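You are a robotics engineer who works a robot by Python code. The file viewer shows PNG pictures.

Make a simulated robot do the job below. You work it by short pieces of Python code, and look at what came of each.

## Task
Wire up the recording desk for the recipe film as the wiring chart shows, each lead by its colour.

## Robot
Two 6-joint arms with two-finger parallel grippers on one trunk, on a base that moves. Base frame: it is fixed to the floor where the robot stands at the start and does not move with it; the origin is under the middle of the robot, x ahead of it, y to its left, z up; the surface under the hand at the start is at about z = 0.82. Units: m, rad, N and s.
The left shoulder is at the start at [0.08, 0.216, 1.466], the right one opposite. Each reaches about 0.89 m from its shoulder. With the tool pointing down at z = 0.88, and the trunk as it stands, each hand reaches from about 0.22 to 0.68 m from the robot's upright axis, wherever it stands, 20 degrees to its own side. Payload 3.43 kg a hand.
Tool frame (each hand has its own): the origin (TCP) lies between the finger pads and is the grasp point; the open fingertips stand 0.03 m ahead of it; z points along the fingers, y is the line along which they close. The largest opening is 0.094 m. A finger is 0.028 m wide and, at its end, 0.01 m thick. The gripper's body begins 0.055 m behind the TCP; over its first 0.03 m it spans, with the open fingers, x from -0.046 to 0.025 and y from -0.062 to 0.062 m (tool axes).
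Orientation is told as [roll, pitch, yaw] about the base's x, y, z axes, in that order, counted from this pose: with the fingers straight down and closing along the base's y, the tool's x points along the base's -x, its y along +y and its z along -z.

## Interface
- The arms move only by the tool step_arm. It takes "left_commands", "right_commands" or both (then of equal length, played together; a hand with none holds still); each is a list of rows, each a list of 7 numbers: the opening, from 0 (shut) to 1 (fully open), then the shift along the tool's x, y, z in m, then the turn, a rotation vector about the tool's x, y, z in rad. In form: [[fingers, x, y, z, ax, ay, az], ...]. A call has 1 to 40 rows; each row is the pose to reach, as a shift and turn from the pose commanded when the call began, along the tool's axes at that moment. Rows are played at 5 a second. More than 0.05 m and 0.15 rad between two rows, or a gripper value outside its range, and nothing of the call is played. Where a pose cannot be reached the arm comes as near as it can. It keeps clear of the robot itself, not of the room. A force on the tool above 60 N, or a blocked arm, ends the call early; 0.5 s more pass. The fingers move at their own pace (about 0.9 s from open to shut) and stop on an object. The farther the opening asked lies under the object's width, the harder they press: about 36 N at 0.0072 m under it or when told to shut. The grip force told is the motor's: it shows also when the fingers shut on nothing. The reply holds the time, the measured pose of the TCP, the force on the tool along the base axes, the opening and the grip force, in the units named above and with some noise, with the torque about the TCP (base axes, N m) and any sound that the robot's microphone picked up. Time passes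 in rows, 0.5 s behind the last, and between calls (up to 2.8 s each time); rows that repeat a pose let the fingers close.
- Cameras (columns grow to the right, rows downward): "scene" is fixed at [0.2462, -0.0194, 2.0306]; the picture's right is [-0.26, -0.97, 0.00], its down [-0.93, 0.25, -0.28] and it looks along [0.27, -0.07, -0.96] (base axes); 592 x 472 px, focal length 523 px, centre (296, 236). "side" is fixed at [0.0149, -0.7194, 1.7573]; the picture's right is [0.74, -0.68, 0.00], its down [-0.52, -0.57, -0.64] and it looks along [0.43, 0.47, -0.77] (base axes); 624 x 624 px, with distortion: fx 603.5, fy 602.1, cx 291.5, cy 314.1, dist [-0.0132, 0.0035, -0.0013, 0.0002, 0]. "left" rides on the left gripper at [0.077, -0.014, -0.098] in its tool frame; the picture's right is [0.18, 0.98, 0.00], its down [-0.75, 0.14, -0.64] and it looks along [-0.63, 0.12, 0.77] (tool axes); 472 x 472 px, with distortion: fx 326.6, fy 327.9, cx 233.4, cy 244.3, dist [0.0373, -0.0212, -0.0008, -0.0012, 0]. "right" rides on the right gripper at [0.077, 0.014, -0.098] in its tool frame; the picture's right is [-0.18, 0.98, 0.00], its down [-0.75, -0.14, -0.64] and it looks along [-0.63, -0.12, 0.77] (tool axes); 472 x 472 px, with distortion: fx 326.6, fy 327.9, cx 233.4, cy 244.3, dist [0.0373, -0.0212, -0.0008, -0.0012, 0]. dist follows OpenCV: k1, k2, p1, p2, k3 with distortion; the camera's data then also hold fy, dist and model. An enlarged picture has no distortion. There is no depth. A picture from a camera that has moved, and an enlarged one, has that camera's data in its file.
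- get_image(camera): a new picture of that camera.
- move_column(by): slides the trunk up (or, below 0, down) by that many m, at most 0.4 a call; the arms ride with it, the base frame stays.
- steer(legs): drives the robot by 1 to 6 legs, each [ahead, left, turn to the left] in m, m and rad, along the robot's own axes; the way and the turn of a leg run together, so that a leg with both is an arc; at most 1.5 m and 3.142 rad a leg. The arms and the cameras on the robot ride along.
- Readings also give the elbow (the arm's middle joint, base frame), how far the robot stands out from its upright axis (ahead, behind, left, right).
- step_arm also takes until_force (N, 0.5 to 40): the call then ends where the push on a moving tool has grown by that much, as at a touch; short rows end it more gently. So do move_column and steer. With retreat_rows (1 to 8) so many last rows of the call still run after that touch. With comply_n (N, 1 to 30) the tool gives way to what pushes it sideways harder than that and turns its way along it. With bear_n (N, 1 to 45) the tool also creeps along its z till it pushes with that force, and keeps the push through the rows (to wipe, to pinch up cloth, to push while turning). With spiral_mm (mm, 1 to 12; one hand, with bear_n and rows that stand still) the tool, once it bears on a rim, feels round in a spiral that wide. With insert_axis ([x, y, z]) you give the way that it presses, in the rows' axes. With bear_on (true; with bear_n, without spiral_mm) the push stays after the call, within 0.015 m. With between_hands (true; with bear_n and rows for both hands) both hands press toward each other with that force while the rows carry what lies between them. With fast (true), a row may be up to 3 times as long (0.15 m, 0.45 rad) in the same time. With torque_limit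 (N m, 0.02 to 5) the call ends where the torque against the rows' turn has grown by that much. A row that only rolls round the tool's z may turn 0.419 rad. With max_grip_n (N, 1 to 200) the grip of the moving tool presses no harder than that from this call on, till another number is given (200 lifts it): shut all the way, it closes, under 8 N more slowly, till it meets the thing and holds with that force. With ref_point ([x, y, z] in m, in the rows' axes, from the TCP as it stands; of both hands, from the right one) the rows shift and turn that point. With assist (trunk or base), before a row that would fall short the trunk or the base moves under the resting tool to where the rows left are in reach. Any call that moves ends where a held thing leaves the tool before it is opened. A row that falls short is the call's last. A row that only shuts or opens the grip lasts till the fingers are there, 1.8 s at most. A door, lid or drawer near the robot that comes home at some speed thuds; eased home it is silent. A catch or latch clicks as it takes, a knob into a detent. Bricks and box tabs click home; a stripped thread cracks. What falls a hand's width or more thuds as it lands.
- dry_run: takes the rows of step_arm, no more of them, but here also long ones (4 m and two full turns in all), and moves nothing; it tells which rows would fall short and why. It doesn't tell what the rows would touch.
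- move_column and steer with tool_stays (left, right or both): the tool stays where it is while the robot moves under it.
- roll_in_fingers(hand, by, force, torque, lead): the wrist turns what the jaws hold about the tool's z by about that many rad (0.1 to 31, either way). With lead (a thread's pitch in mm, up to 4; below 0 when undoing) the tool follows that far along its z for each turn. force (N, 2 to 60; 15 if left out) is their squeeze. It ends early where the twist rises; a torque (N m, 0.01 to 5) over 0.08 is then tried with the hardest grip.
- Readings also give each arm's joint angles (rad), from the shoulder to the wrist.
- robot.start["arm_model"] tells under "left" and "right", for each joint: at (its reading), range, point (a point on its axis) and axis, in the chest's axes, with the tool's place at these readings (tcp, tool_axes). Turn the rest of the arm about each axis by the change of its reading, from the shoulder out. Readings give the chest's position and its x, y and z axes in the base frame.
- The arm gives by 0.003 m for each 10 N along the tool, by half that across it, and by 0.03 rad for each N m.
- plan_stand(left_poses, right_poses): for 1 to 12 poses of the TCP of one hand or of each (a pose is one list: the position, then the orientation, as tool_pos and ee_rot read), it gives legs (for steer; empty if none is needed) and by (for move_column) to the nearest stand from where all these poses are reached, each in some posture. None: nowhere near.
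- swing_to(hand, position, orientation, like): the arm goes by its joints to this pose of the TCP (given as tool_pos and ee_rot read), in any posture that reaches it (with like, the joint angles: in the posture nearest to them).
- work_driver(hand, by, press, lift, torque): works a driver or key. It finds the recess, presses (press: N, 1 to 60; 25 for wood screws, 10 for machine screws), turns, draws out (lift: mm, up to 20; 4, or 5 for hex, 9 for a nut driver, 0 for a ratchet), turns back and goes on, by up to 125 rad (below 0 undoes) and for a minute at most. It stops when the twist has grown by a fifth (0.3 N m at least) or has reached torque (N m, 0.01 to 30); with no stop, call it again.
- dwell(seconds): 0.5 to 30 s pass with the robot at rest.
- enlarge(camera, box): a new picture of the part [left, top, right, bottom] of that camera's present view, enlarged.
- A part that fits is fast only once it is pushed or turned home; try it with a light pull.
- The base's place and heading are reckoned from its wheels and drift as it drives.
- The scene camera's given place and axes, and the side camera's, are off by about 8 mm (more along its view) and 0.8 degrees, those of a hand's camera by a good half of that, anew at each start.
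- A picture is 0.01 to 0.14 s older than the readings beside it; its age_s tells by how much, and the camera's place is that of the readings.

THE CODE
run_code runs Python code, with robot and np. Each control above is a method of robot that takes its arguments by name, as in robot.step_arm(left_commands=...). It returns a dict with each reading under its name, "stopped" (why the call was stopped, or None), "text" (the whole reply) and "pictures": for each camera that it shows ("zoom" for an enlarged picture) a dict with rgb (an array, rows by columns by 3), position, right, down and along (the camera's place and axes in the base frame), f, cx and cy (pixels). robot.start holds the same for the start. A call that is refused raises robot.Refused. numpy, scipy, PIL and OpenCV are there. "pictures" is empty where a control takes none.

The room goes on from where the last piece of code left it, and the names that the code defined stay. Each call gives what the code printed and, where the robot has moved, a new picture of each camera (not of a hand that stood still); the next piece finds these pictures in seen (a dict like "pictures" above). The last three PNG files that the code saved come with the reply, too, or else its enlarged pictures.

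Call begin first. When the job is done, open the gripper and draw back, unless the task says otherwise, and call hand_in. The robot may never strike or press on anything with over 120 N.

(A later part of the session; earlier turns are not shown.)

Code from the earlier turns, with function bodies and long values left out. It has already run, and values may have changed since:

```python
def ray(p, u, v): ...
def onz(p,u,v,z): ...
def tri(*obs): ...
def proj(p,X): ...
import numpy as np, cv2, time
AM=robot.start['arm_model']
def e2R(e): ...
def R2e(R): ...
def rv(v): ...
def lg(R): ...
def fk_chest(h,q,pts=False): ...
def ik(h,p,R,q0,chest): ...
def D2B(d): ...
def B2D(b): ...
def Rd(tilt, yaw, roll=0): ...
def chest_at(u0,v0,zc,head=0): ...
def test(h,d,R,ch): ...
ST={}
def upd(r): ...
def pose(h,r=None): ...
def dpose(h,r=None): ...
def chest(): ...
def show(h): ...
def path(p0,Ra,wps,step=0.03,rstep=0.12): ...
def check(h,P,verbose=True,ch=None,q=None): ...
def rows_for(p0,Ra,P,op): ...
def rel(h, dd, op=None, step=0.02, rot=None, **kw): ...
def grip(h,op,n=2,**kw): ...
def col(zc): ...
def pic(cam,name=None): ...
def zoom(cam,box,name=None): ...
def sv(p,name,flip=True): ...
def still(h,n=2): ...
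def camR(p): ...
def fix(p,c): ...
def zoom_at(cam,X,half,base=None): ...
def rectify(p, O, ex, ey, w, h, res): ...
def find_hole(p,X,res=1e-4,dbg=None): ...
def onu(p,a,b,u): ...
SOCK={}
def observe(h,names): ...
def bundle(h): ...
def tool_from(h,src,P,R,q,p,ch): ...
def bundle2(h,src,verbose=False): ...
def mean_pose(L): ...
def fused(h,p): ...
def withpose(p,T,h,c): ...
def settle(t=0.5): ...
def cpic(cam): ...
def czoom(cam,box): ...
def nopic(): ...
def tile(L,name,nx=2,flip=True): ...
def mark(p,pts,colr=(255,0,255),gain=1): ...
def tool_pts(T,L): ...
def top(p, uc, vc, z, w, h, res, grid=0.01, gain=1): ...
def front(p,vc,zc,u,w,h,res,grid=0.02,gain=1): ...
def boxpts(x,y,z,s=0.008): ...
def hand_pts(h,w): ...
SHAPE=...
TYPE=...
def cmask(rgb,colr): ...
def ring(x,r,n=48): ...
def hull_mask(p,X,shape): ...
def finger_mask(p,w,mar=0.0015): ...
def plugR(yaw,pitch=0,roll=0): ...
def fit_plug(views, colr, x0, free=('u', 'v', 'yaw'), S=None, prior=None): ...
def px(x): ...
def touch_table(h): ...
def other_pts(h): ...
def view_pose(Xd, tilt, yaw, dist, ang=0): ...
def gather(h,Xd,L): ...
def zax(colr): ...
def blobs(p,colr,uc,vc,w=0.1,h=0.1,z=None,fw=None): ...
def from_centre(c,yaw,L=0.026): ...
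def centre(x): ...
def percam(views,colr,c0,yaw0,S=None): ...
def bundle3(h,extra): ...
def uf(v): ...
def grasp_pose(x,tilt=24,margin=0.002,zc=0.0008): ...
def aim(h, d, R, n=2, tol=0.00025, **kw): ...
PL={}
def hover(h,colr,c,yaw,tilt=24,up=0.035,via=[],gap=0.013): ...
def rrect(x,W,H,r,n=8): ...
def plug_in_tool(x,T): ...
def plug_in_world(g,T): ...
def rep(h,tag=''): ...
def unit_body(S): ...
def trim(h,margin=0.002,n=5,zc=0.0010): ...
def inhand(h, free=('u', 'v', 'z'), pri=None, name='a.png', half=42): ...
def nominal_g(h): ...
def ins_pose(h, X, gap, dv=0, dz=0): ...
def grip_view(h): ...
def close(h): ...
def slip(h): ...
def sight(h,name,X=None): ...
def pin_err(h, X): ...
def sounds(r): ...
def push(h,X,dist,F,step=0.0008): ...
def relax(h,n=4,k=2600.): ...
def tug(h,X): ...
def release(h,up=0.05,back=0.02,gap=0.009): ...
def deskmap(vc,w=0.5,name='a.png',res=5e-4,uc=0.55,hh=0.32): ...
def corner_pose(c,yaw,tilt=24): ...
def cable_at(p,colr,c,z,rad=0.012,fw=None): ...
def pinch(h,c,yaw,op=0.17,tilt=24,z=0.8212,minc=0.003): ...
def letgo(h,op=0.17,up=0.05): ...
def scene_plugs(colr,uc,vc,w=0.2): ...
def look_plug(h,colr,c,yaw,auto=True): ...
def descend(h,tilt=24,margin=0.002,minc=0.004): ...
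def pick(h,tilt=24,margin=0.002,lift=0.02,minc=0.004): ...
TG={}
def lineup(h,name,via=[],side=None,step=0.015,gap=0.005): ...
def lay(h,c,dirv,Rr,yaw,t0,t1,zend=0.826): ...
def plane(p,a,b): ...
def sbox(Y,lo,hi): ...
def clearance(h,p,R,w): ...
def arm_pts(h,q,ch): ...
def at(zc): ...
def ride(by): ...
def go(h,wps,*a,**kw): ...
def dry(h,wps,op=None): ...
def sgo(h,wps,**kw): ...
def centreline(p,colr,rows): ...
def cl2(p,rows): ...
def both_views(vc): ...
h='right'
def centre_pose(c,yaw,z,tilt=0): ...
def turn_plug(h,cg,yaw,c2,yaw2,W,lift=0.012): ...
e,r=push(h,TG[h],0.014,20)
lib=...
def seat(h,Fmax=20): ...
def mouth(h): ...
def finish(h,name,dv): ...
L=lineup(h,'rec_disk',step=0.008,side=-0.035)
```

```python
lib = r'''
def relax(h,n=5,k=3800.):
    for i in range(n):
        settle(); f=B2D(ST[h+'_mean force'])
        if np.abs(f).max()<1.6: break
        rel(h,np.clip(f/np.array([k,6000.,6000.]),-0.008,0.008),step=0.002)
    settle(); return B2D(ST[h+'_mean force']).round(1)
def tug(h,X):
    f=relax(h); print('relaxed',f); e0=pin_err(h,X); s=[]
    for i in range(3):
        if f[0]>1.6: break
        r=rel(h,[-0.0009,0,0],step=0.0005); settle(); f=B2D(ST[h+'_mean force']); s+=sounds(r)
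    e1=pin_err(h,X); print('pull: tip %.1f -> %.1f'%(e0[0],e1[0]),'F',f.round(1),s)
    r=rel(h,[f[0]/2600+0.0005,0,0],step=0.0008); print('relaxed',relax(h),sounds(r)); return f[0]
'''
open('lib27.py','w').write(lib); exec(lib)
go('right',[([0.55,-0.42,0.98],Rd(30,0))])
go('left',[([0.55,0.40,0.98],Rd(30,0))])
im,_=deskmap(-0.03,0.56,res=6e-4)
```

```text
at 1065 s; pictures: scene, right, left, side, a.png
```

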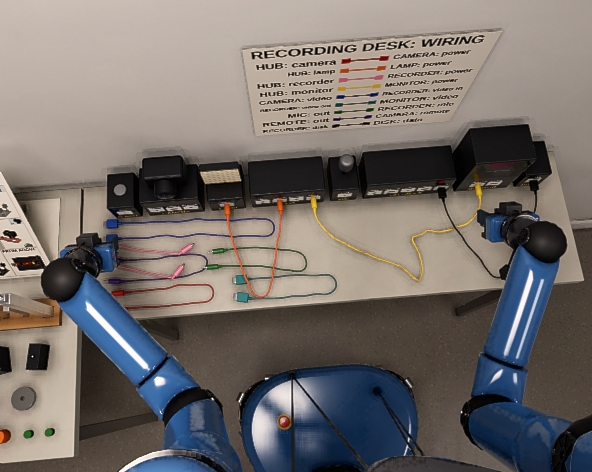

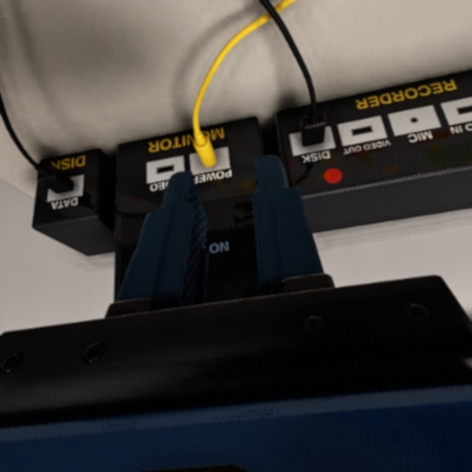

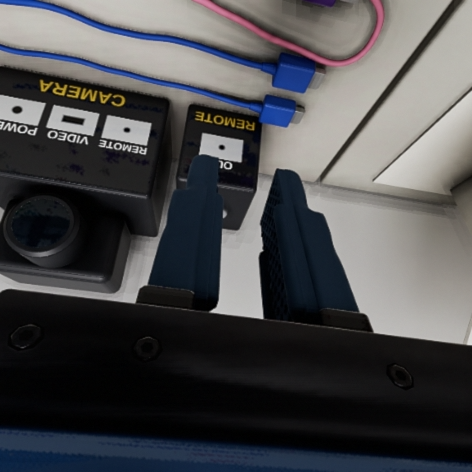

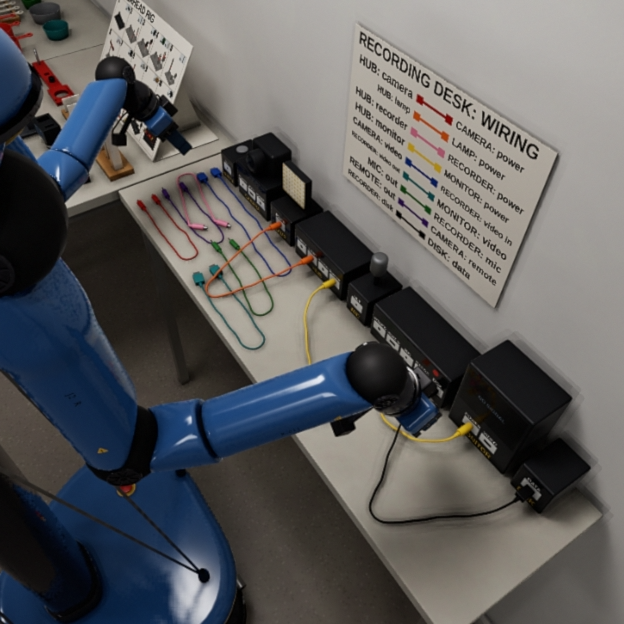

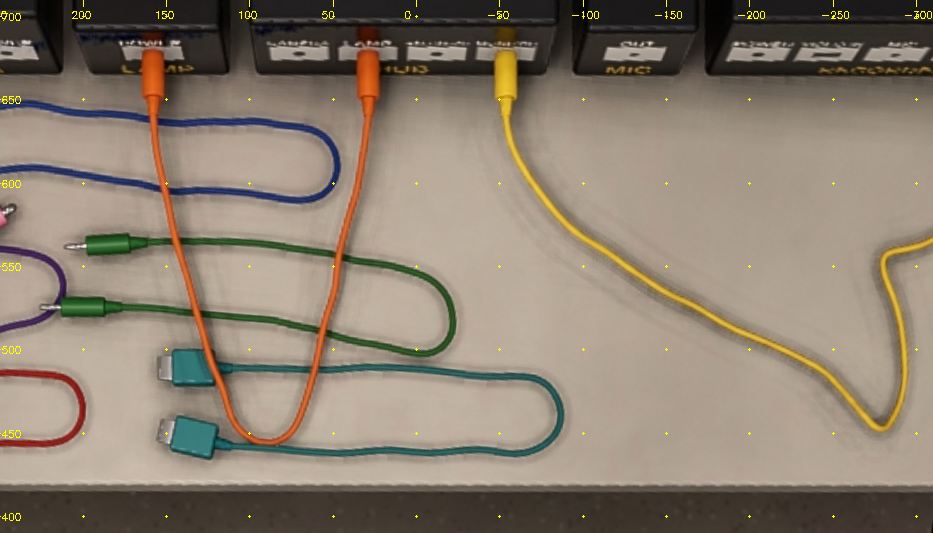

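```python
h='right'; col(1.49)
go(h,[([0.50,-0.2,0.95],Rd(15,0)),corner_pose([0.452,-0.087,0.86],0,5)],op=0.17); settle()
p=zoom_at(h,D2B([0.463,-0.087,0.822]),70); c,a=cable_at(p,'teal',[0.463,-0.087],0.822,0.011); print(c,a)
pinch(h,[c[0]-0.011,c[1]+0.0008],0,tilt=5,z=0.8203); assert ST[h+'_width']>0.0015
r=go(h,[corner_pose([0.46,-0.095,0.85],0,5),corner_pose([0.475,-0.16,0.86],0,5)],step=0.005,until_force=2.5,minc=-0.002)
settle(); print(ST[h+'_width'],ST[h+'_mean force']); sv(zoom('side',[170,220,330,380]),'a.png',False)
```

```text
[ 0.463  -0.0879] -179.59419012344586
corner [ 0.4519 -0.0869  0.8201] [0.07, -0.55, 2.01]
pinch w 0.0036 15.8
0.0036 [-0.28, 0.09, -0.31]
at 1082 s; pictures: scene, right, side, a.png
```

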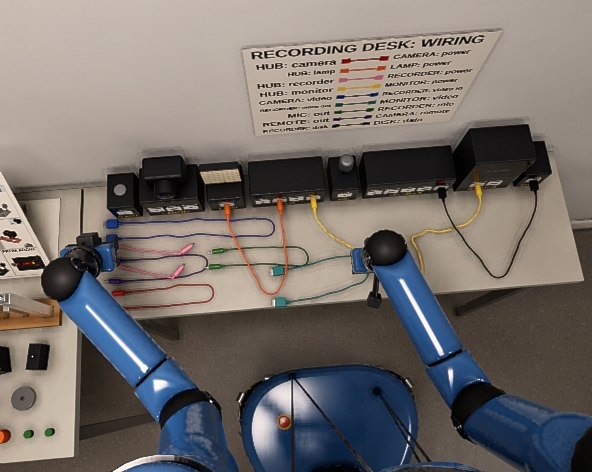

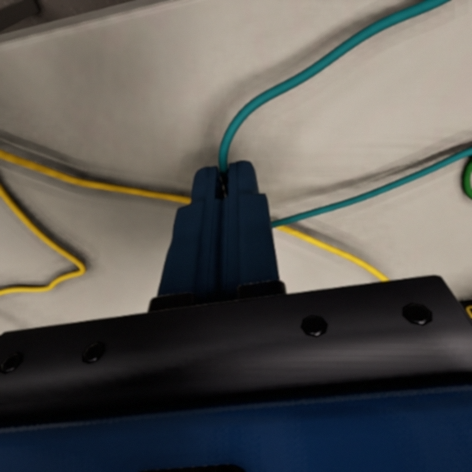

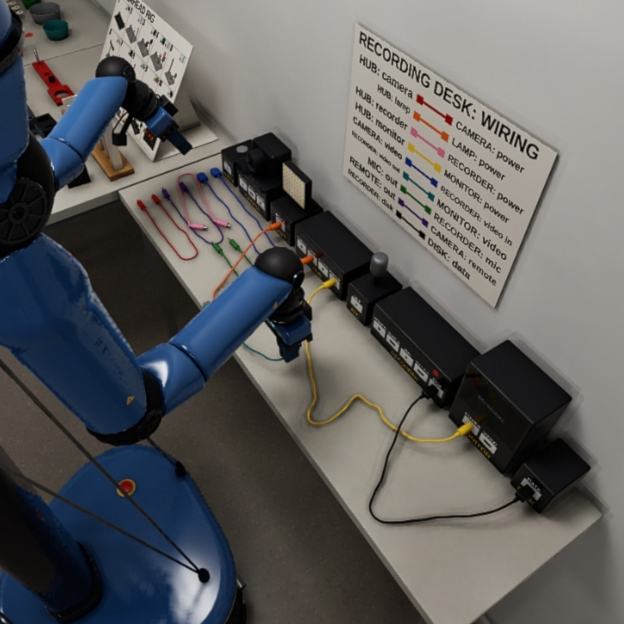

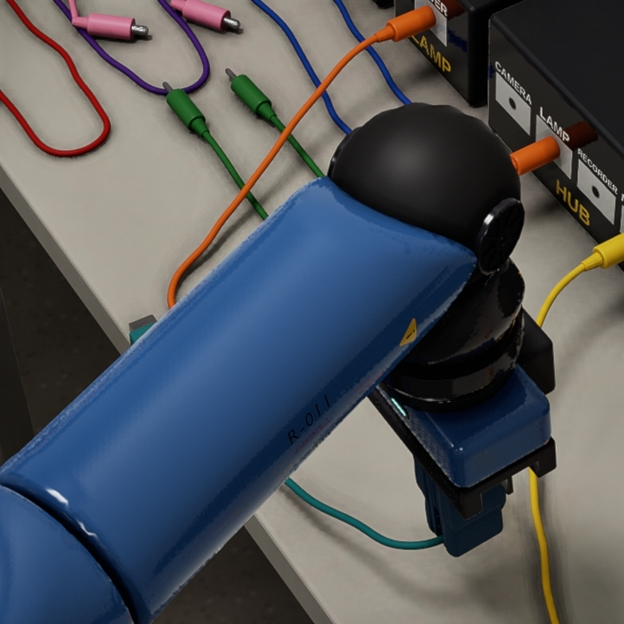

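```python
r=go(h,[corner_pose([0.495,-0.19,0.865],-12,5),corner_pose([0.50,-0.27,0.865],-12,5)],step=0.005,rstep=0.04,until_force=2.5)
settle(); print(ST[h+'_width'],ST[h+'_mean force']); im,_=deskmap(-0.06,0.5,res=7e-4)
```

```text
0.0036 [0.04, -0.14, -0.11]
at 1089 s; pictures: scene, right, side, a.png
```

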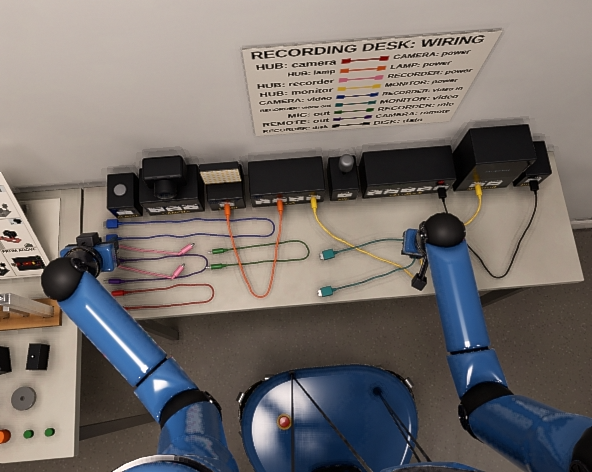

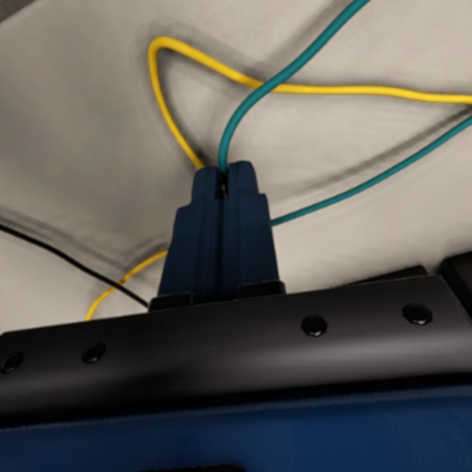

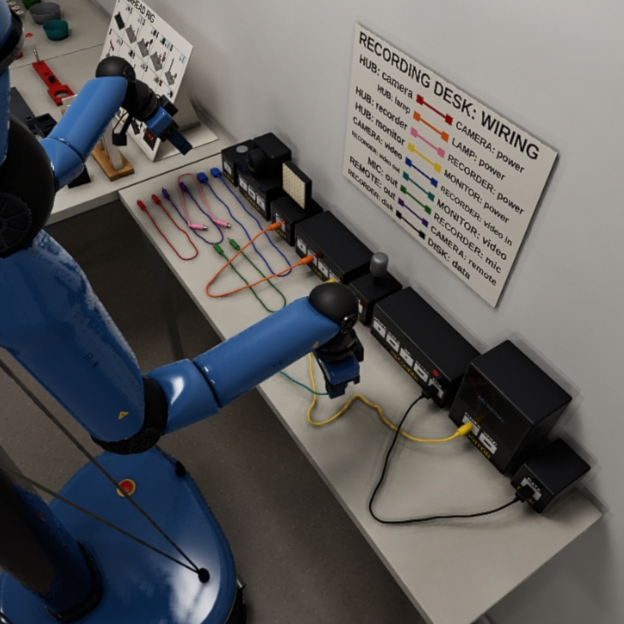

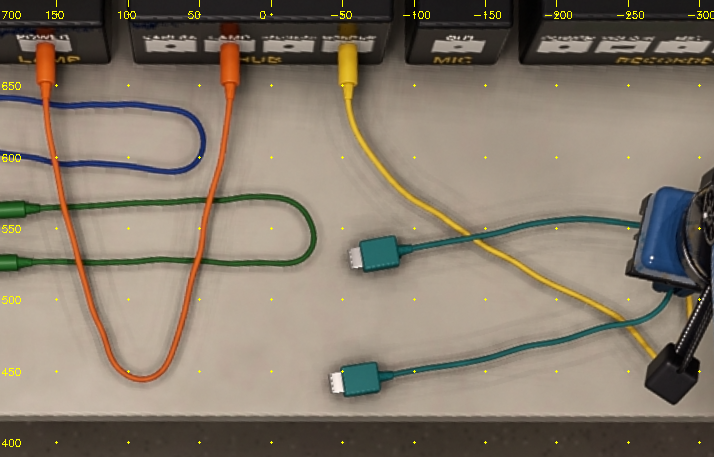

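```python
go(h,[corner_pose([0.51,-0.274,0.829],-6,0)],step=0.005,minc=0.003); grip(h,0.32,1,max_grip_n=200); settle(); A=cpic(h)
rel(h,[0,0,0.05],step=0.006); settle(); B=cpic(h); tile([A,B],'a.png')
```

```text
at 1095 s; pictures: scene, right, side, a.png
```

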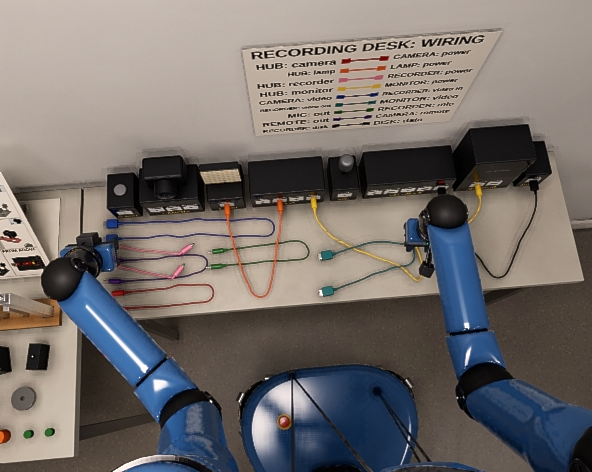

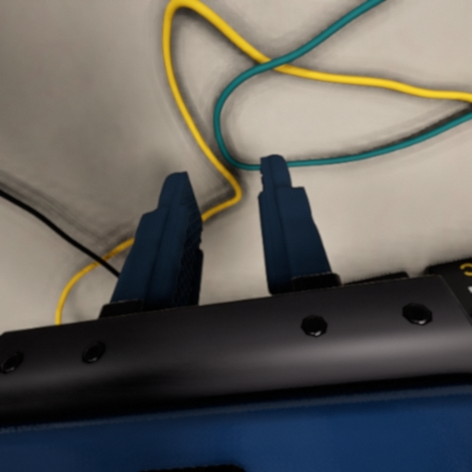

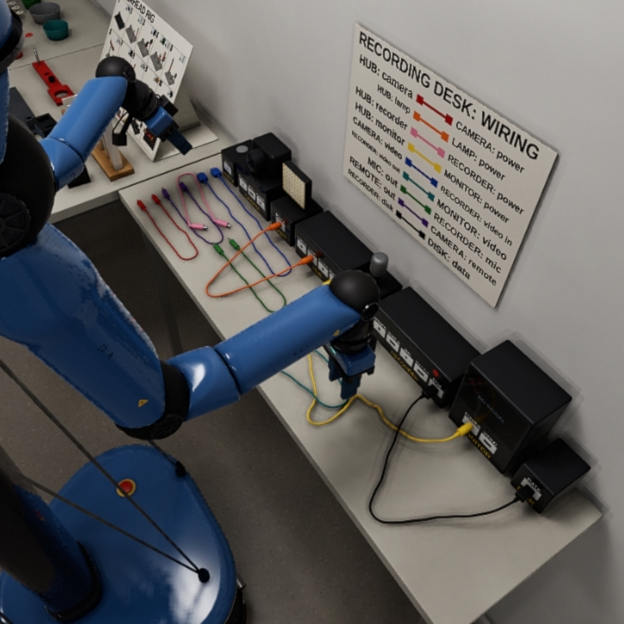

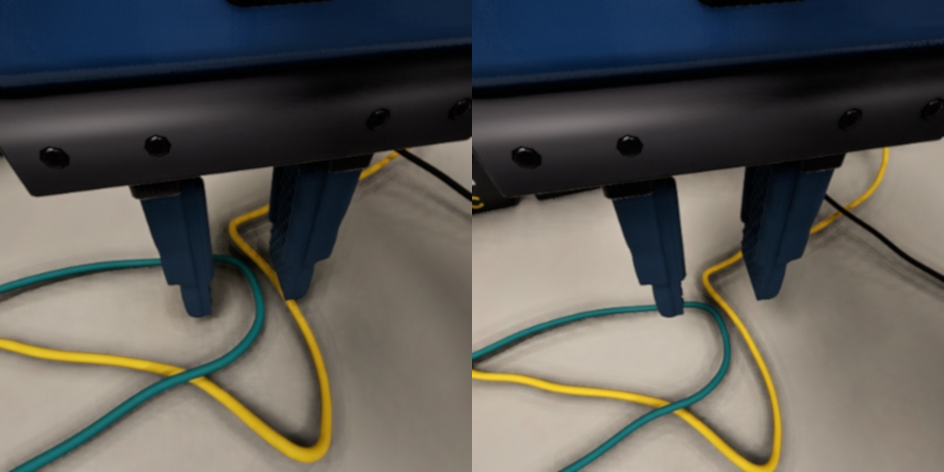

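```python
col(1.44)
(c,yaw),=scene_plugs('teal',0.535,-0.075,0.1)[:1]
VT=gather(h,[c[0],c[1],0.825],[(20,10,0.07,0),(0,10,0.05,0.02),(10,55,0.06,0),(20,95,0.06,0)])
S=dict(SHAPE['hdmi'],W=0.021,H=0.011,r=0.0012,bf=0.0012,br=0.0012,pin=0.009)
x,im=fit_plug(VT,'teal',from_centre([c[0],c[1],0.8255],yaw),free=('u','v','yaw'),S=S); px(x)
x,im=fit_plug(VT,'teal',x,free=('u','v','yaw','W','H','L','z','pitch'),S=S,prior={'L':(0.026,0.002)}); px(x)
y,i_=fit_plug([VT[-1]],'teal',dict(x,z=0.8255),free=('u','v','yaw'),S=S); y,i_=fit_plug([VT[-1]],'teal',y,free=('u','v','yaw','W','H'),S=S); px(y)
tile([cv2.resize(i,(350,350),interpolation=cv2.INTER_AREA) for i in im],'a.png')
```

```text
teal [ 0.5301 -0.0726  0.8255] yaw 95.4 inl 0.81
{'pitch': 0, 'roll': 0, 'L': 0.026, 'W': 0.021, 'H': 0.011, 'u': 0.5309, 'v': -0.0593, 'z': 0.8255, 'yaw': 96.0654, 'med': 0.2624, 'inl': 0.5729, 'n': 576}
{'pitch': -0.1764, 'roll': 0, 'L': 0.0255, 'W': 0.0204, 'H': 0.0111, 'u': 0.5302, 'v': -0.0597, 'z': 0.827, 'yaw': 96.119, 'med': 0.1861, 'inl': 0.6754, 'n': 573}
{'pitch': -0.1764, 'roll': 0, 'L': 0.0255, 'W': 0.02, 'H': 0.0116, 'u': 0.531, 'v': -0.058, 'z': 0.8255, 'yaw': 96.4328, 'med': 0.0679, 'inl': 0.9398, 'n': 133}
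at 1105 s; pictures: scene, right, side, a.png
```

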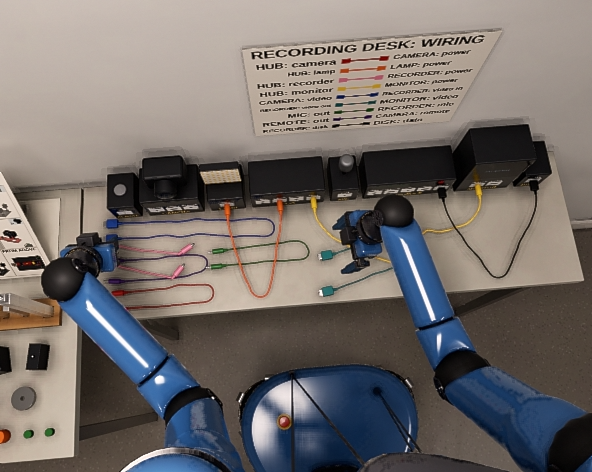

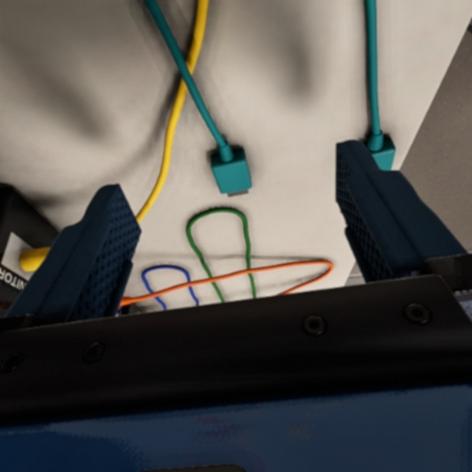

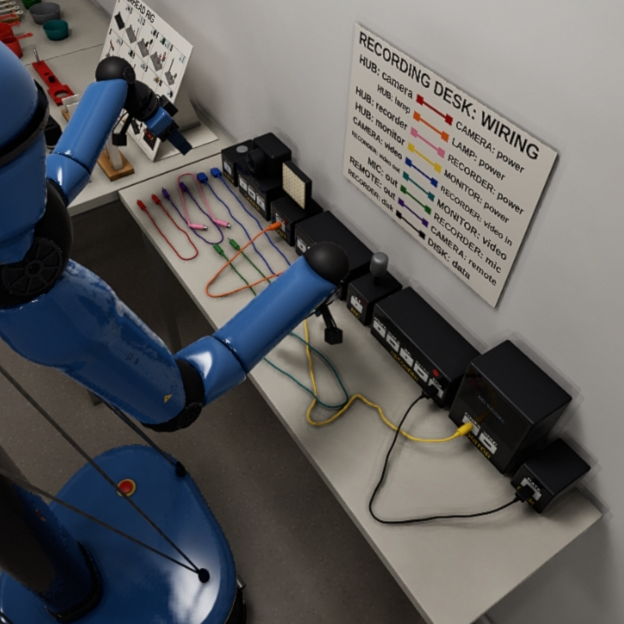

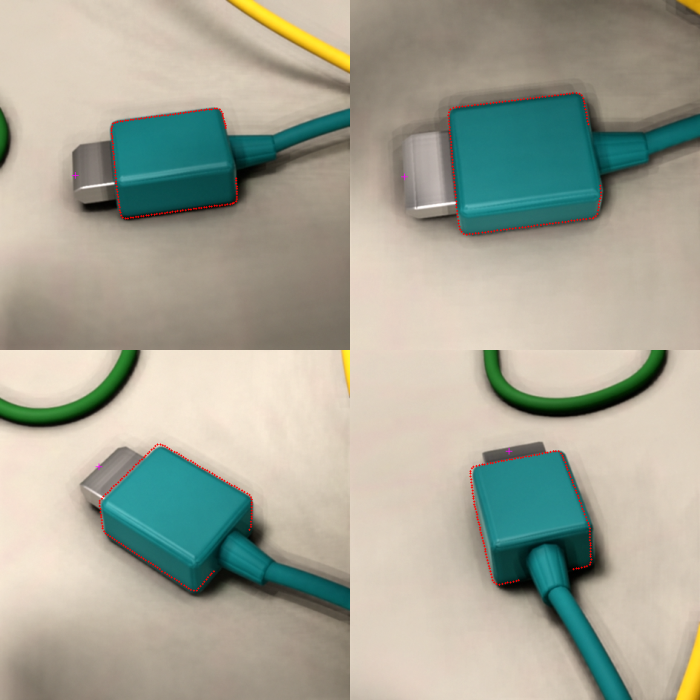

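```python
SHAPE['hdmi'].update(W=0.020,H=0.0115,r=0.0012,bf=0.0012,br=0.0012,pin=0.008)
SOCK['mon_video']=SOCK['mon_power']+D2B([0.0003,-0.04,0])
x=hover(h,'teal',centre(x),96,gap=0.011)
pick(h)
go(h,[([0.56,-0.10,0.92],Rd(24,80)),([0.59,-0.22,0.96],Rd(24,35)),([0.59,-0.40,0.95],Rd(24,0))],step=0.008,rstep=0.06)
L=lineup(h,'mon_video',step=0.008,side=-0.035); tile([L[1],mouth(h)],'b.png')
```

```text
teal centre [ 0.5323 -0.0723  0.8258] yaw 96.5 inl 0.91 n 143
clear (0.0604, 'cam', 'table')
trim along -0.4 lat 0.6 z -0.7 Fz 0.1 inl 0.89 dyaw -0.3
trim along 1.1 lat -0.6 z -0.8 Fz -0.1 inl 0.93 dyaw -0.1
trim along -0.2 lat -0.0 z -0.1 Fz 0.1 inl 0.93 dyaw -0.3
width 0.0195 force 36.4 F [-0.47, -0.06, 0.22]
plug in tool [-0.0129  0.      0.0368]
slip: top rows 471 471 w 0.0195
hole [ 0.      0.8757 -1.2167] [0.0158 0.006 ]
hole [-0.      0.1526  0.0502] [0.0157 0.0059]
tip [-5.5 -0.2 -0. ] F [ 0.5 -0.1  0. ]
slip: top rows 471 353 w 0.0195
at 1141 s; pictures: scene, right, side, a.png, b.png
```

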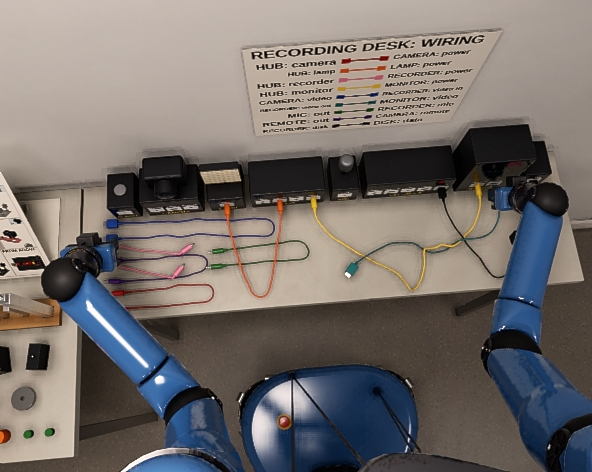

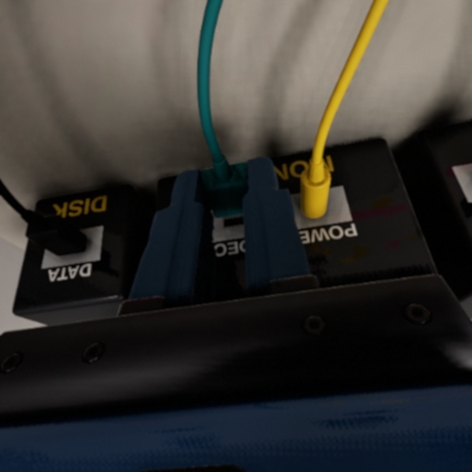

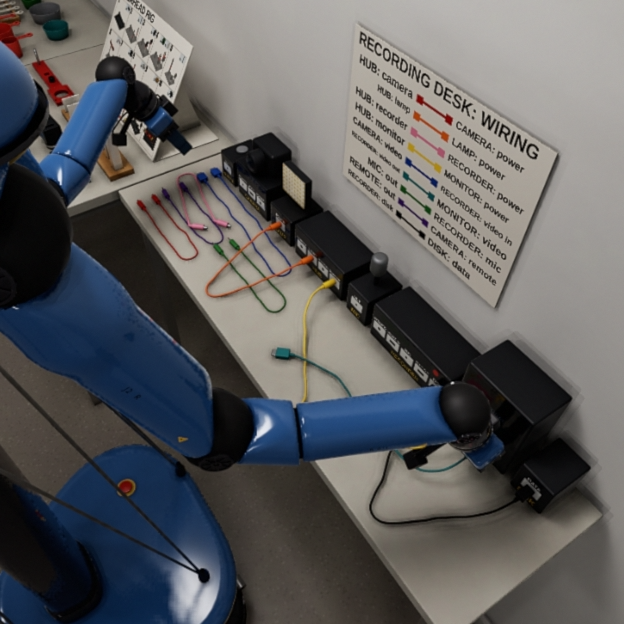

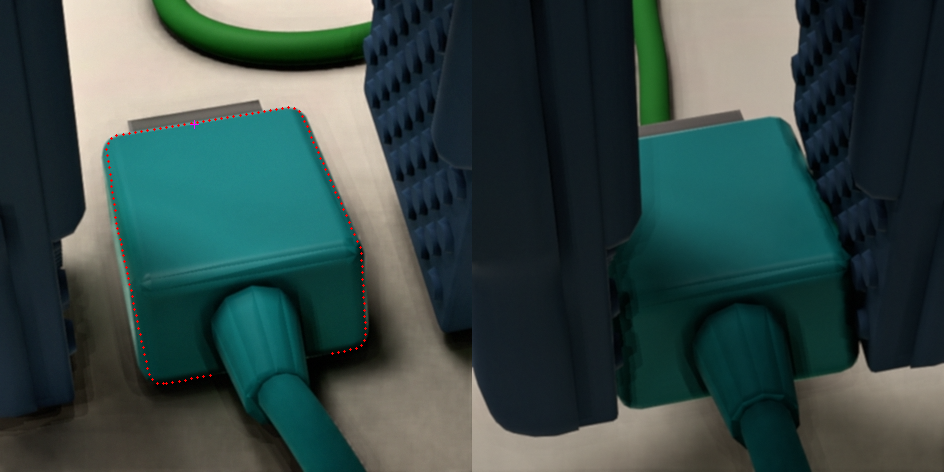

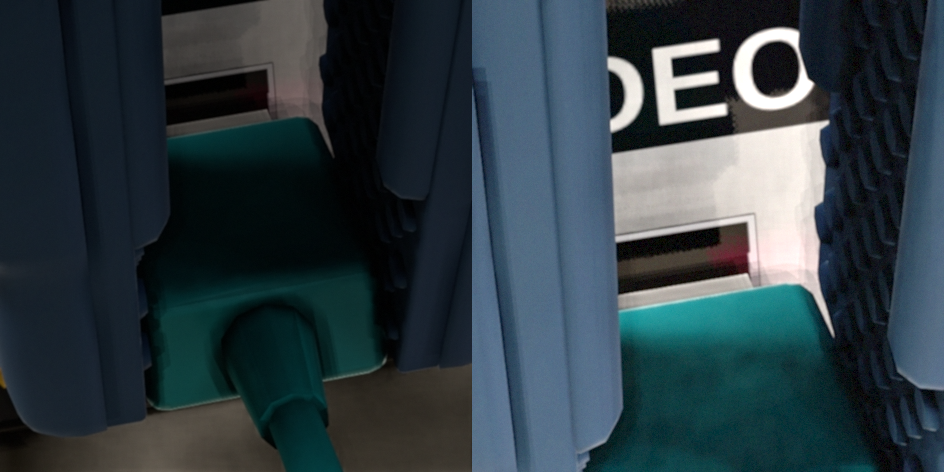

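```python
rel(h,[0.003,0,0.0012],step=0.001,until_force=3); print(pin_err(h,TG[h])); A=mouth(h)
sv(A,'a.png')
```

```text
[-2.8491 -0.4029  0.4864]
at 1142 s; pictures: scene, side, a.png
```

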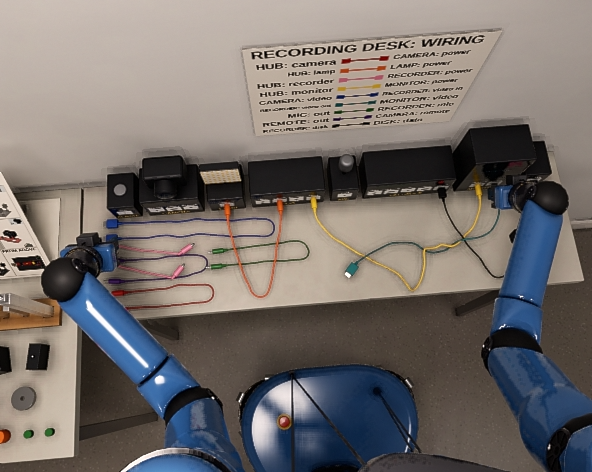

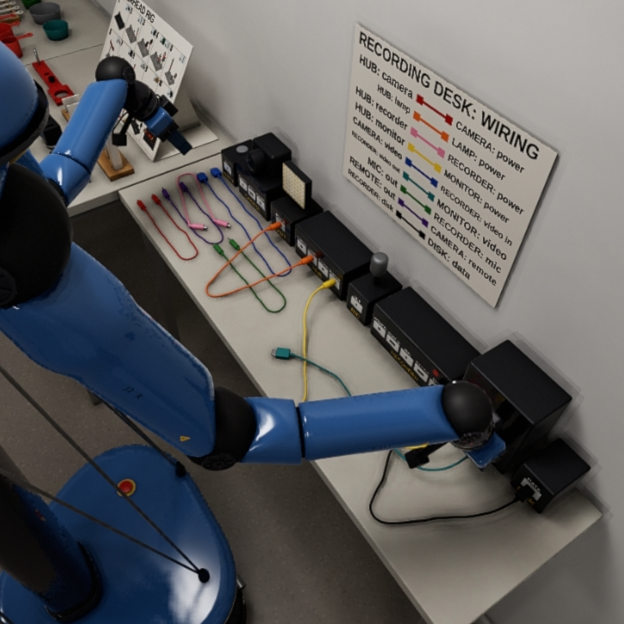

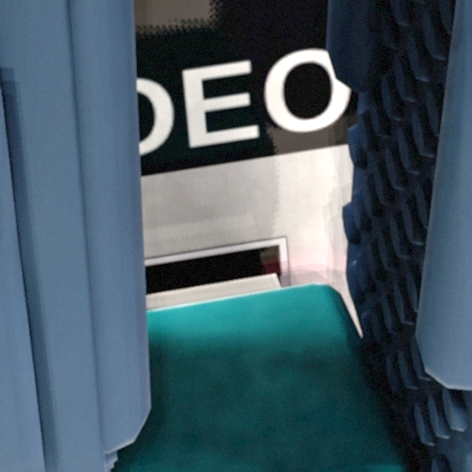

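```python
ok=finish(h,'mon_video',-0.04)
```

```text
STOP stopped in row 10 (right hand): the force on the tool changed by as much as was asked; the commanded pose now lies on the row's line, as far along as the tool got
push 10.9 mm lim 6 -> tip [ 2.2 -0.   0.3] F end [-1.7 -1.1 -2.3] F [-1.6 -1.  -2.6] [] 
push 10.8 mm lim 20 -> tip [ 8.4 -0.1  0.1] F end [-9.2 -2.5 -0.7] F [-9.4 -1.8 -0.7] ['heard: snap'] 
relaxed [ 1.9 -0.1  0.5]
pull: tip 7.7 -> 7.9 F [ 1.9 -0.1  0.5] []
relaxed [1.  0.1 1.2] []
released [] 0.0288
at 1163 s; pictures: scene, right, side, a.png
```

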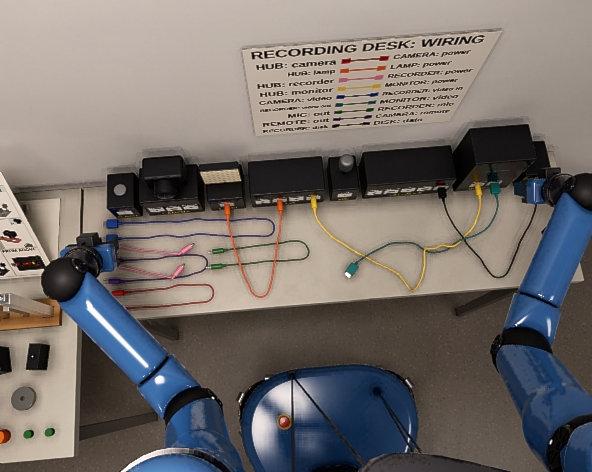

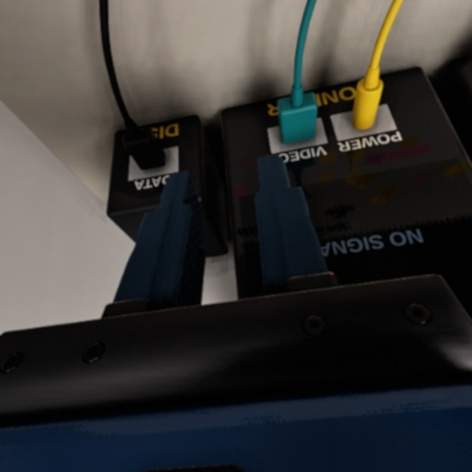

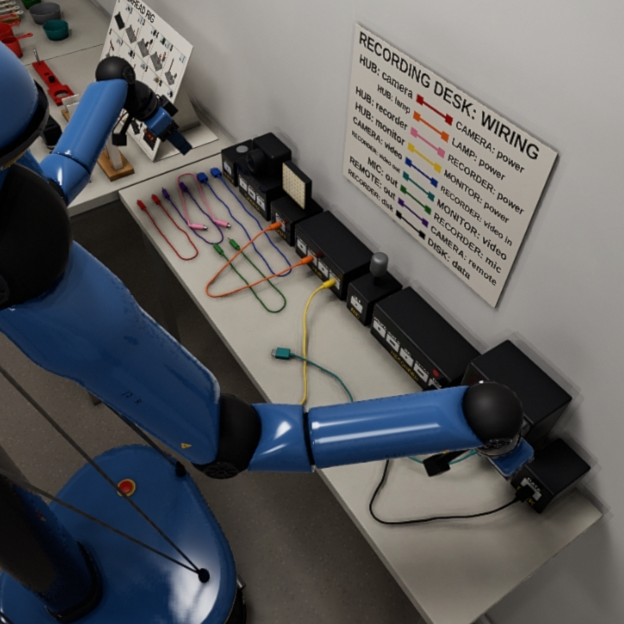

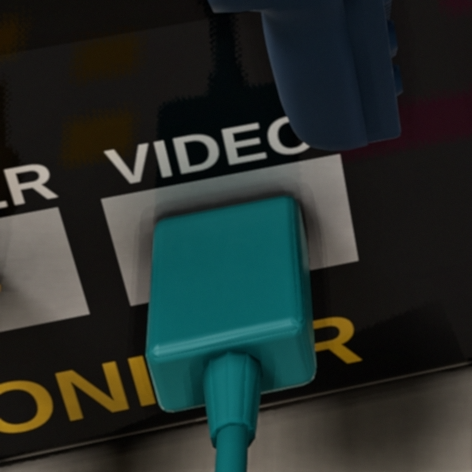

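```python
go(h,[([0.56,-0.58,0.98],Rd(30,0))])
im,_=deskmap(-0.27,0.46,res=6e-4)
(c,yaw),=scene_plugs('teal',0.49,-0.125,0.12)[:1]
for zc in (1.44,1.50):
    for t in (24,16,10):
        d,R=grasp_pose(from_centre([c[0],c[1],0.826],yaw),t); q,e,m=ik(h,D2B(d+[0,0,0.04]),R,AM[h]['at'],at(zc)); print(zc,t,q.round(2),round(e,3),round(m,2))
```

```text
teal [ 0.4918 -0.1281  0.8258] yaw 137.3 inl 0.65
1.44 24 [-0.22  0.24  0.    1.39  0.36 -1.86 -2.11] 0.0 0.14
1.44 16 [-0.28  0.2   0.    1.49  0.25 -1.82 -2.07] 0.0 0.18
1.44 10 [-0.33  0.16  0.    1.54  0.16 -1.79 -2.04] 0.0 0.22
1.5 24 [-0.22  0.27  0.    1.16  0.34 -1.67 -2.18] 0.0 0.33
1.5 16 [-0.28  0.21  0.    1.27  0.24 -1.63 -2.12] 0.0 0.37
1.5 10 [-0.33  0.18  0.    1.34  0.15 -1.6  -2.07] 0.0 0.41
at 1164 s; pictures: scene, right, side, a.png
```

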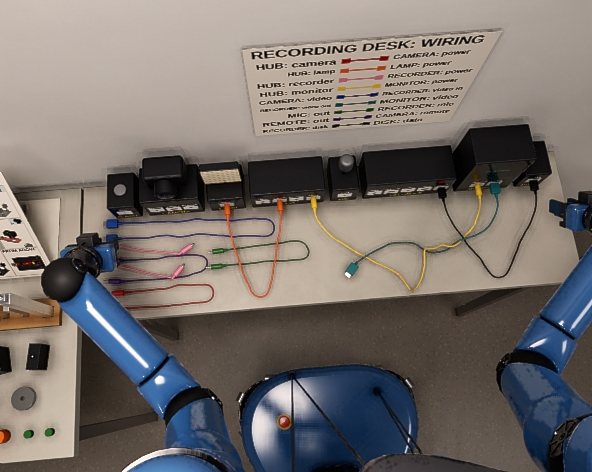

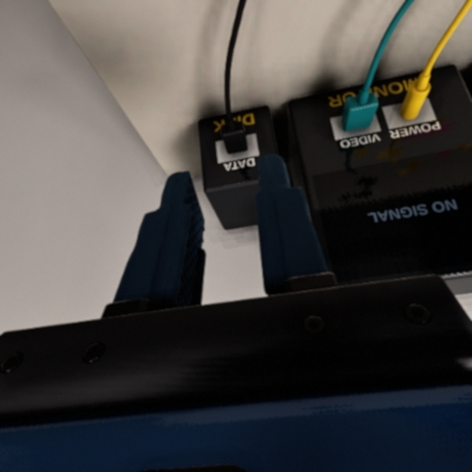

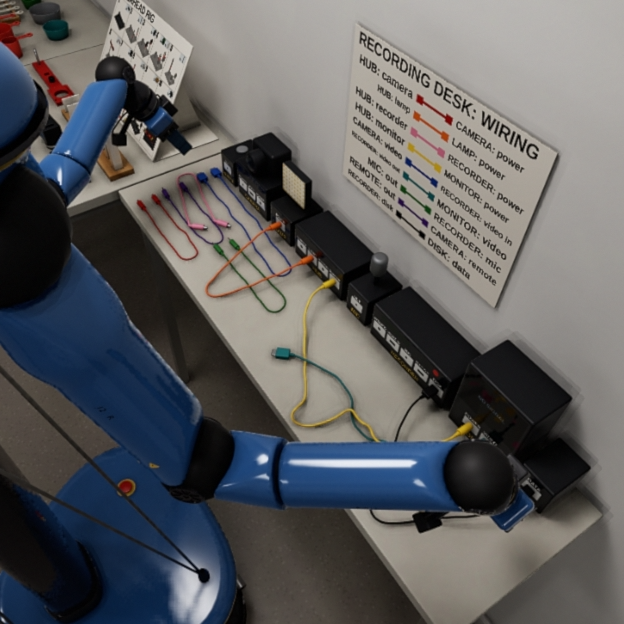

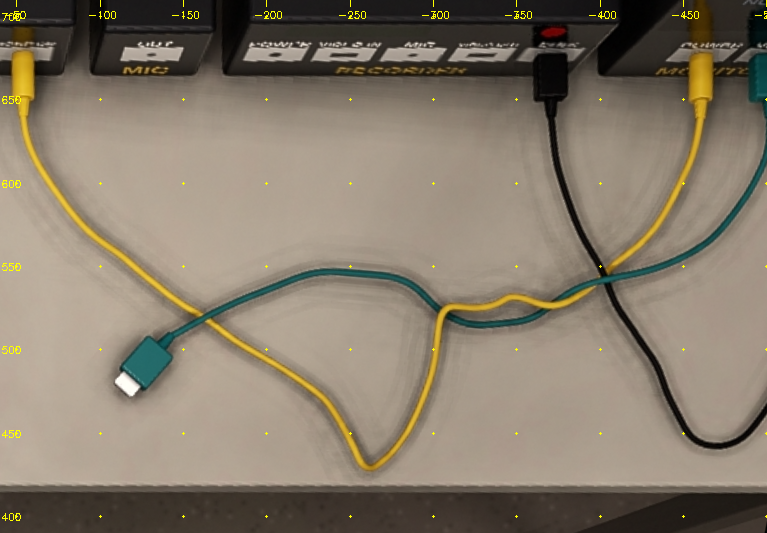

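```python
col(1.47)
x=hover(h,'teal',c,yaw+3,tilt=20,gap=0.011,via=[([0.55,-0.25,0.98],Rd(22,40)),([0.52,-0.16,0.95],Rd(20,110))])
x=look_plug(h,'teal',centre(x),x['yaw'])
pick(h,tilt=20)
go(h,[([0.52,-0.15,0.92],Rd(20,100)),([0.57,-0.22,0.94],Rd(20,40))],step=0.008,rstep=0.06)
col(1.44)
L=lineup(h,'rec_vout',step=0.008,side=0.05); rel(h,[0.0025,0,0.0005],step=0.001,until_force=3); print(pin_err(h,TG[h])); tile([L[1],mouth(h)],'b.png')
```

```text
teal centre [ 0.4936 -0.1294  0.8258] yaw 138.7 inl 0.80 n 144
teal centre [ 0.4936 -0.1294  0.8258] yaw 138.7 inl 0.81 n 144
clear (0.049, 'cam', 'rec')
trim along 0.0 lat -1.0 z -1.5 Fz 0.0 inl 0.67 dyaw 0.1
trim along 1.4 lat -1.1 z -0.5 Fz -0.2 inl 0.67 dyaw 0.2
trim along -0.2 lat 0.6 z 0.6 Fz 0.1 inl 0.66 dyaw 0.1
width 0.0199 force 35.7 F [-0.15, 0.32, 0.8]
plug in tool [-0.0143  0.      0.0346]
slip: top rows 471 466 w 0.0199
hole [-0.      0.1357  0.0451] [0.0157 0.0061]
tip [-5.4  0.   0.4] F [0.1 0.  0.1]
slip: top rows 471 374 w 0.0199
[-3.5953  1.048  -0.7509]
at 1209 s; pictures: scene, right, side, a.png, fail.png, b.png
```

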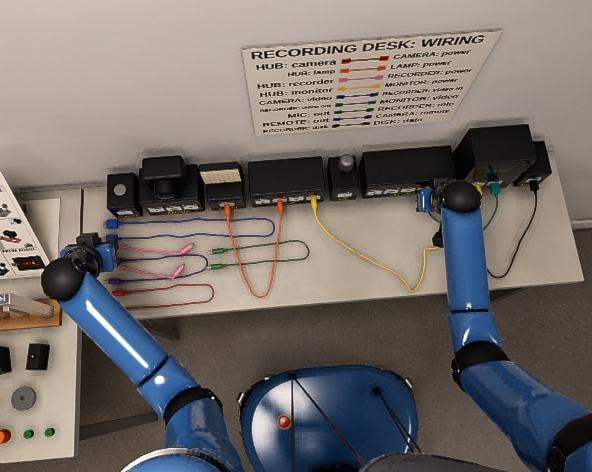

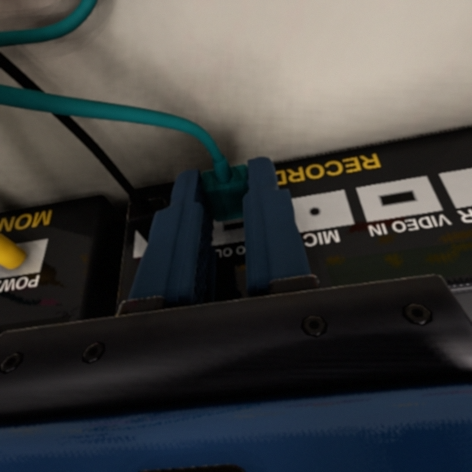

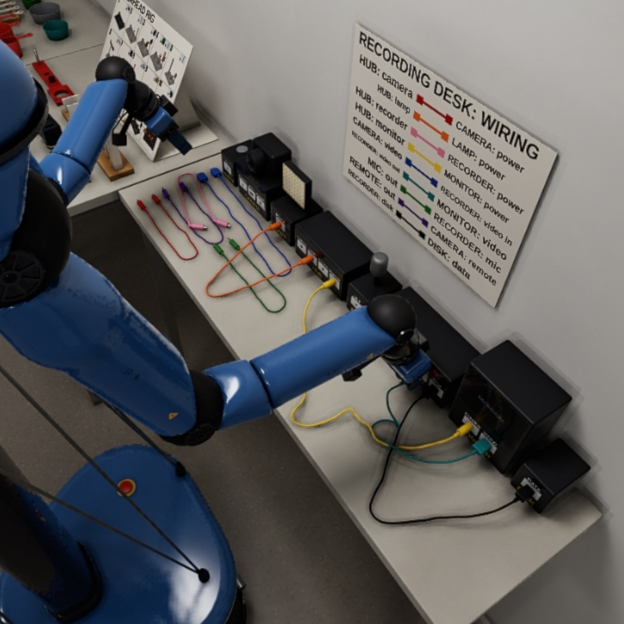

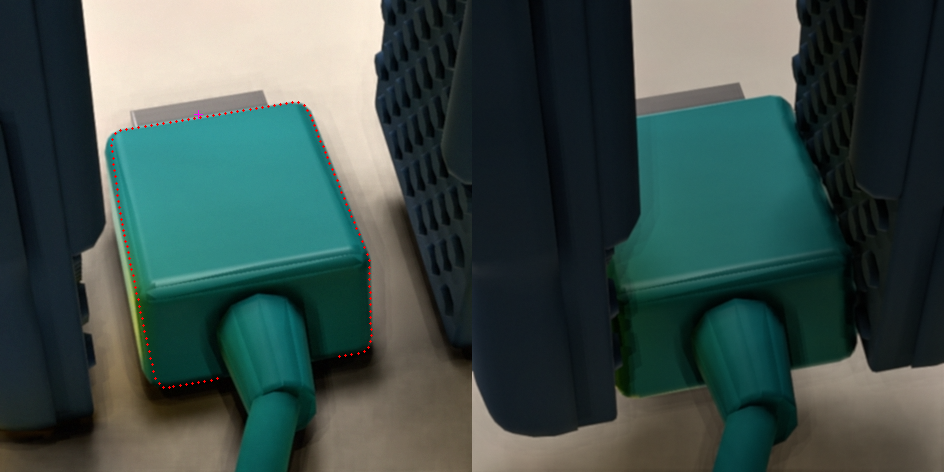

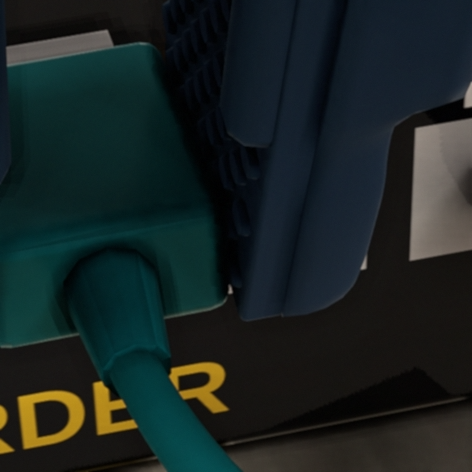

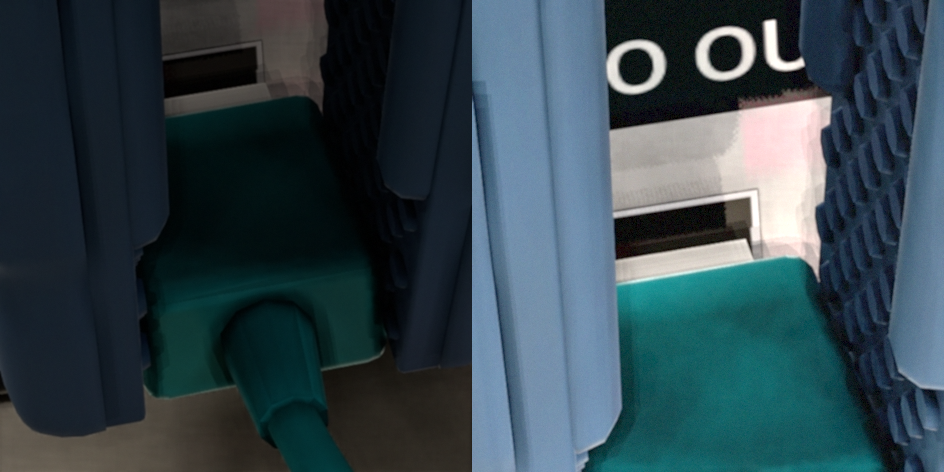

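```python
h='right'
import inspect
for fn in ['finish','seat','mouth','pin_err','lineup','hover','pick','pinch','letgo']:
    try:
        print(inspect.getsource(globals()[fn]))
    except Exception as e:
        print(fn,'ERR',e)
rel(h,[0,0,0.0008])
print(pin_err(h))
mouth(h)
```

```text
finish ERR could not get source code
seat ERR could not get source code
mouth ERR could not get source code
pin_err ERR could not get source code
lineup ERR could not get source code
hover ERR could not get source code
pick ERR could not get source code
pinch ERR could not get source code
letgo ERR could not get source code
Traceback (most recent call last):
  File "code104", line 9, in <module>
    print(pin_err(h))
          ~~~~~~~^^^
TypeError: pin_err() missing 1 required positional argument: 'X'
at 1209 s; pictures: scene, side
```

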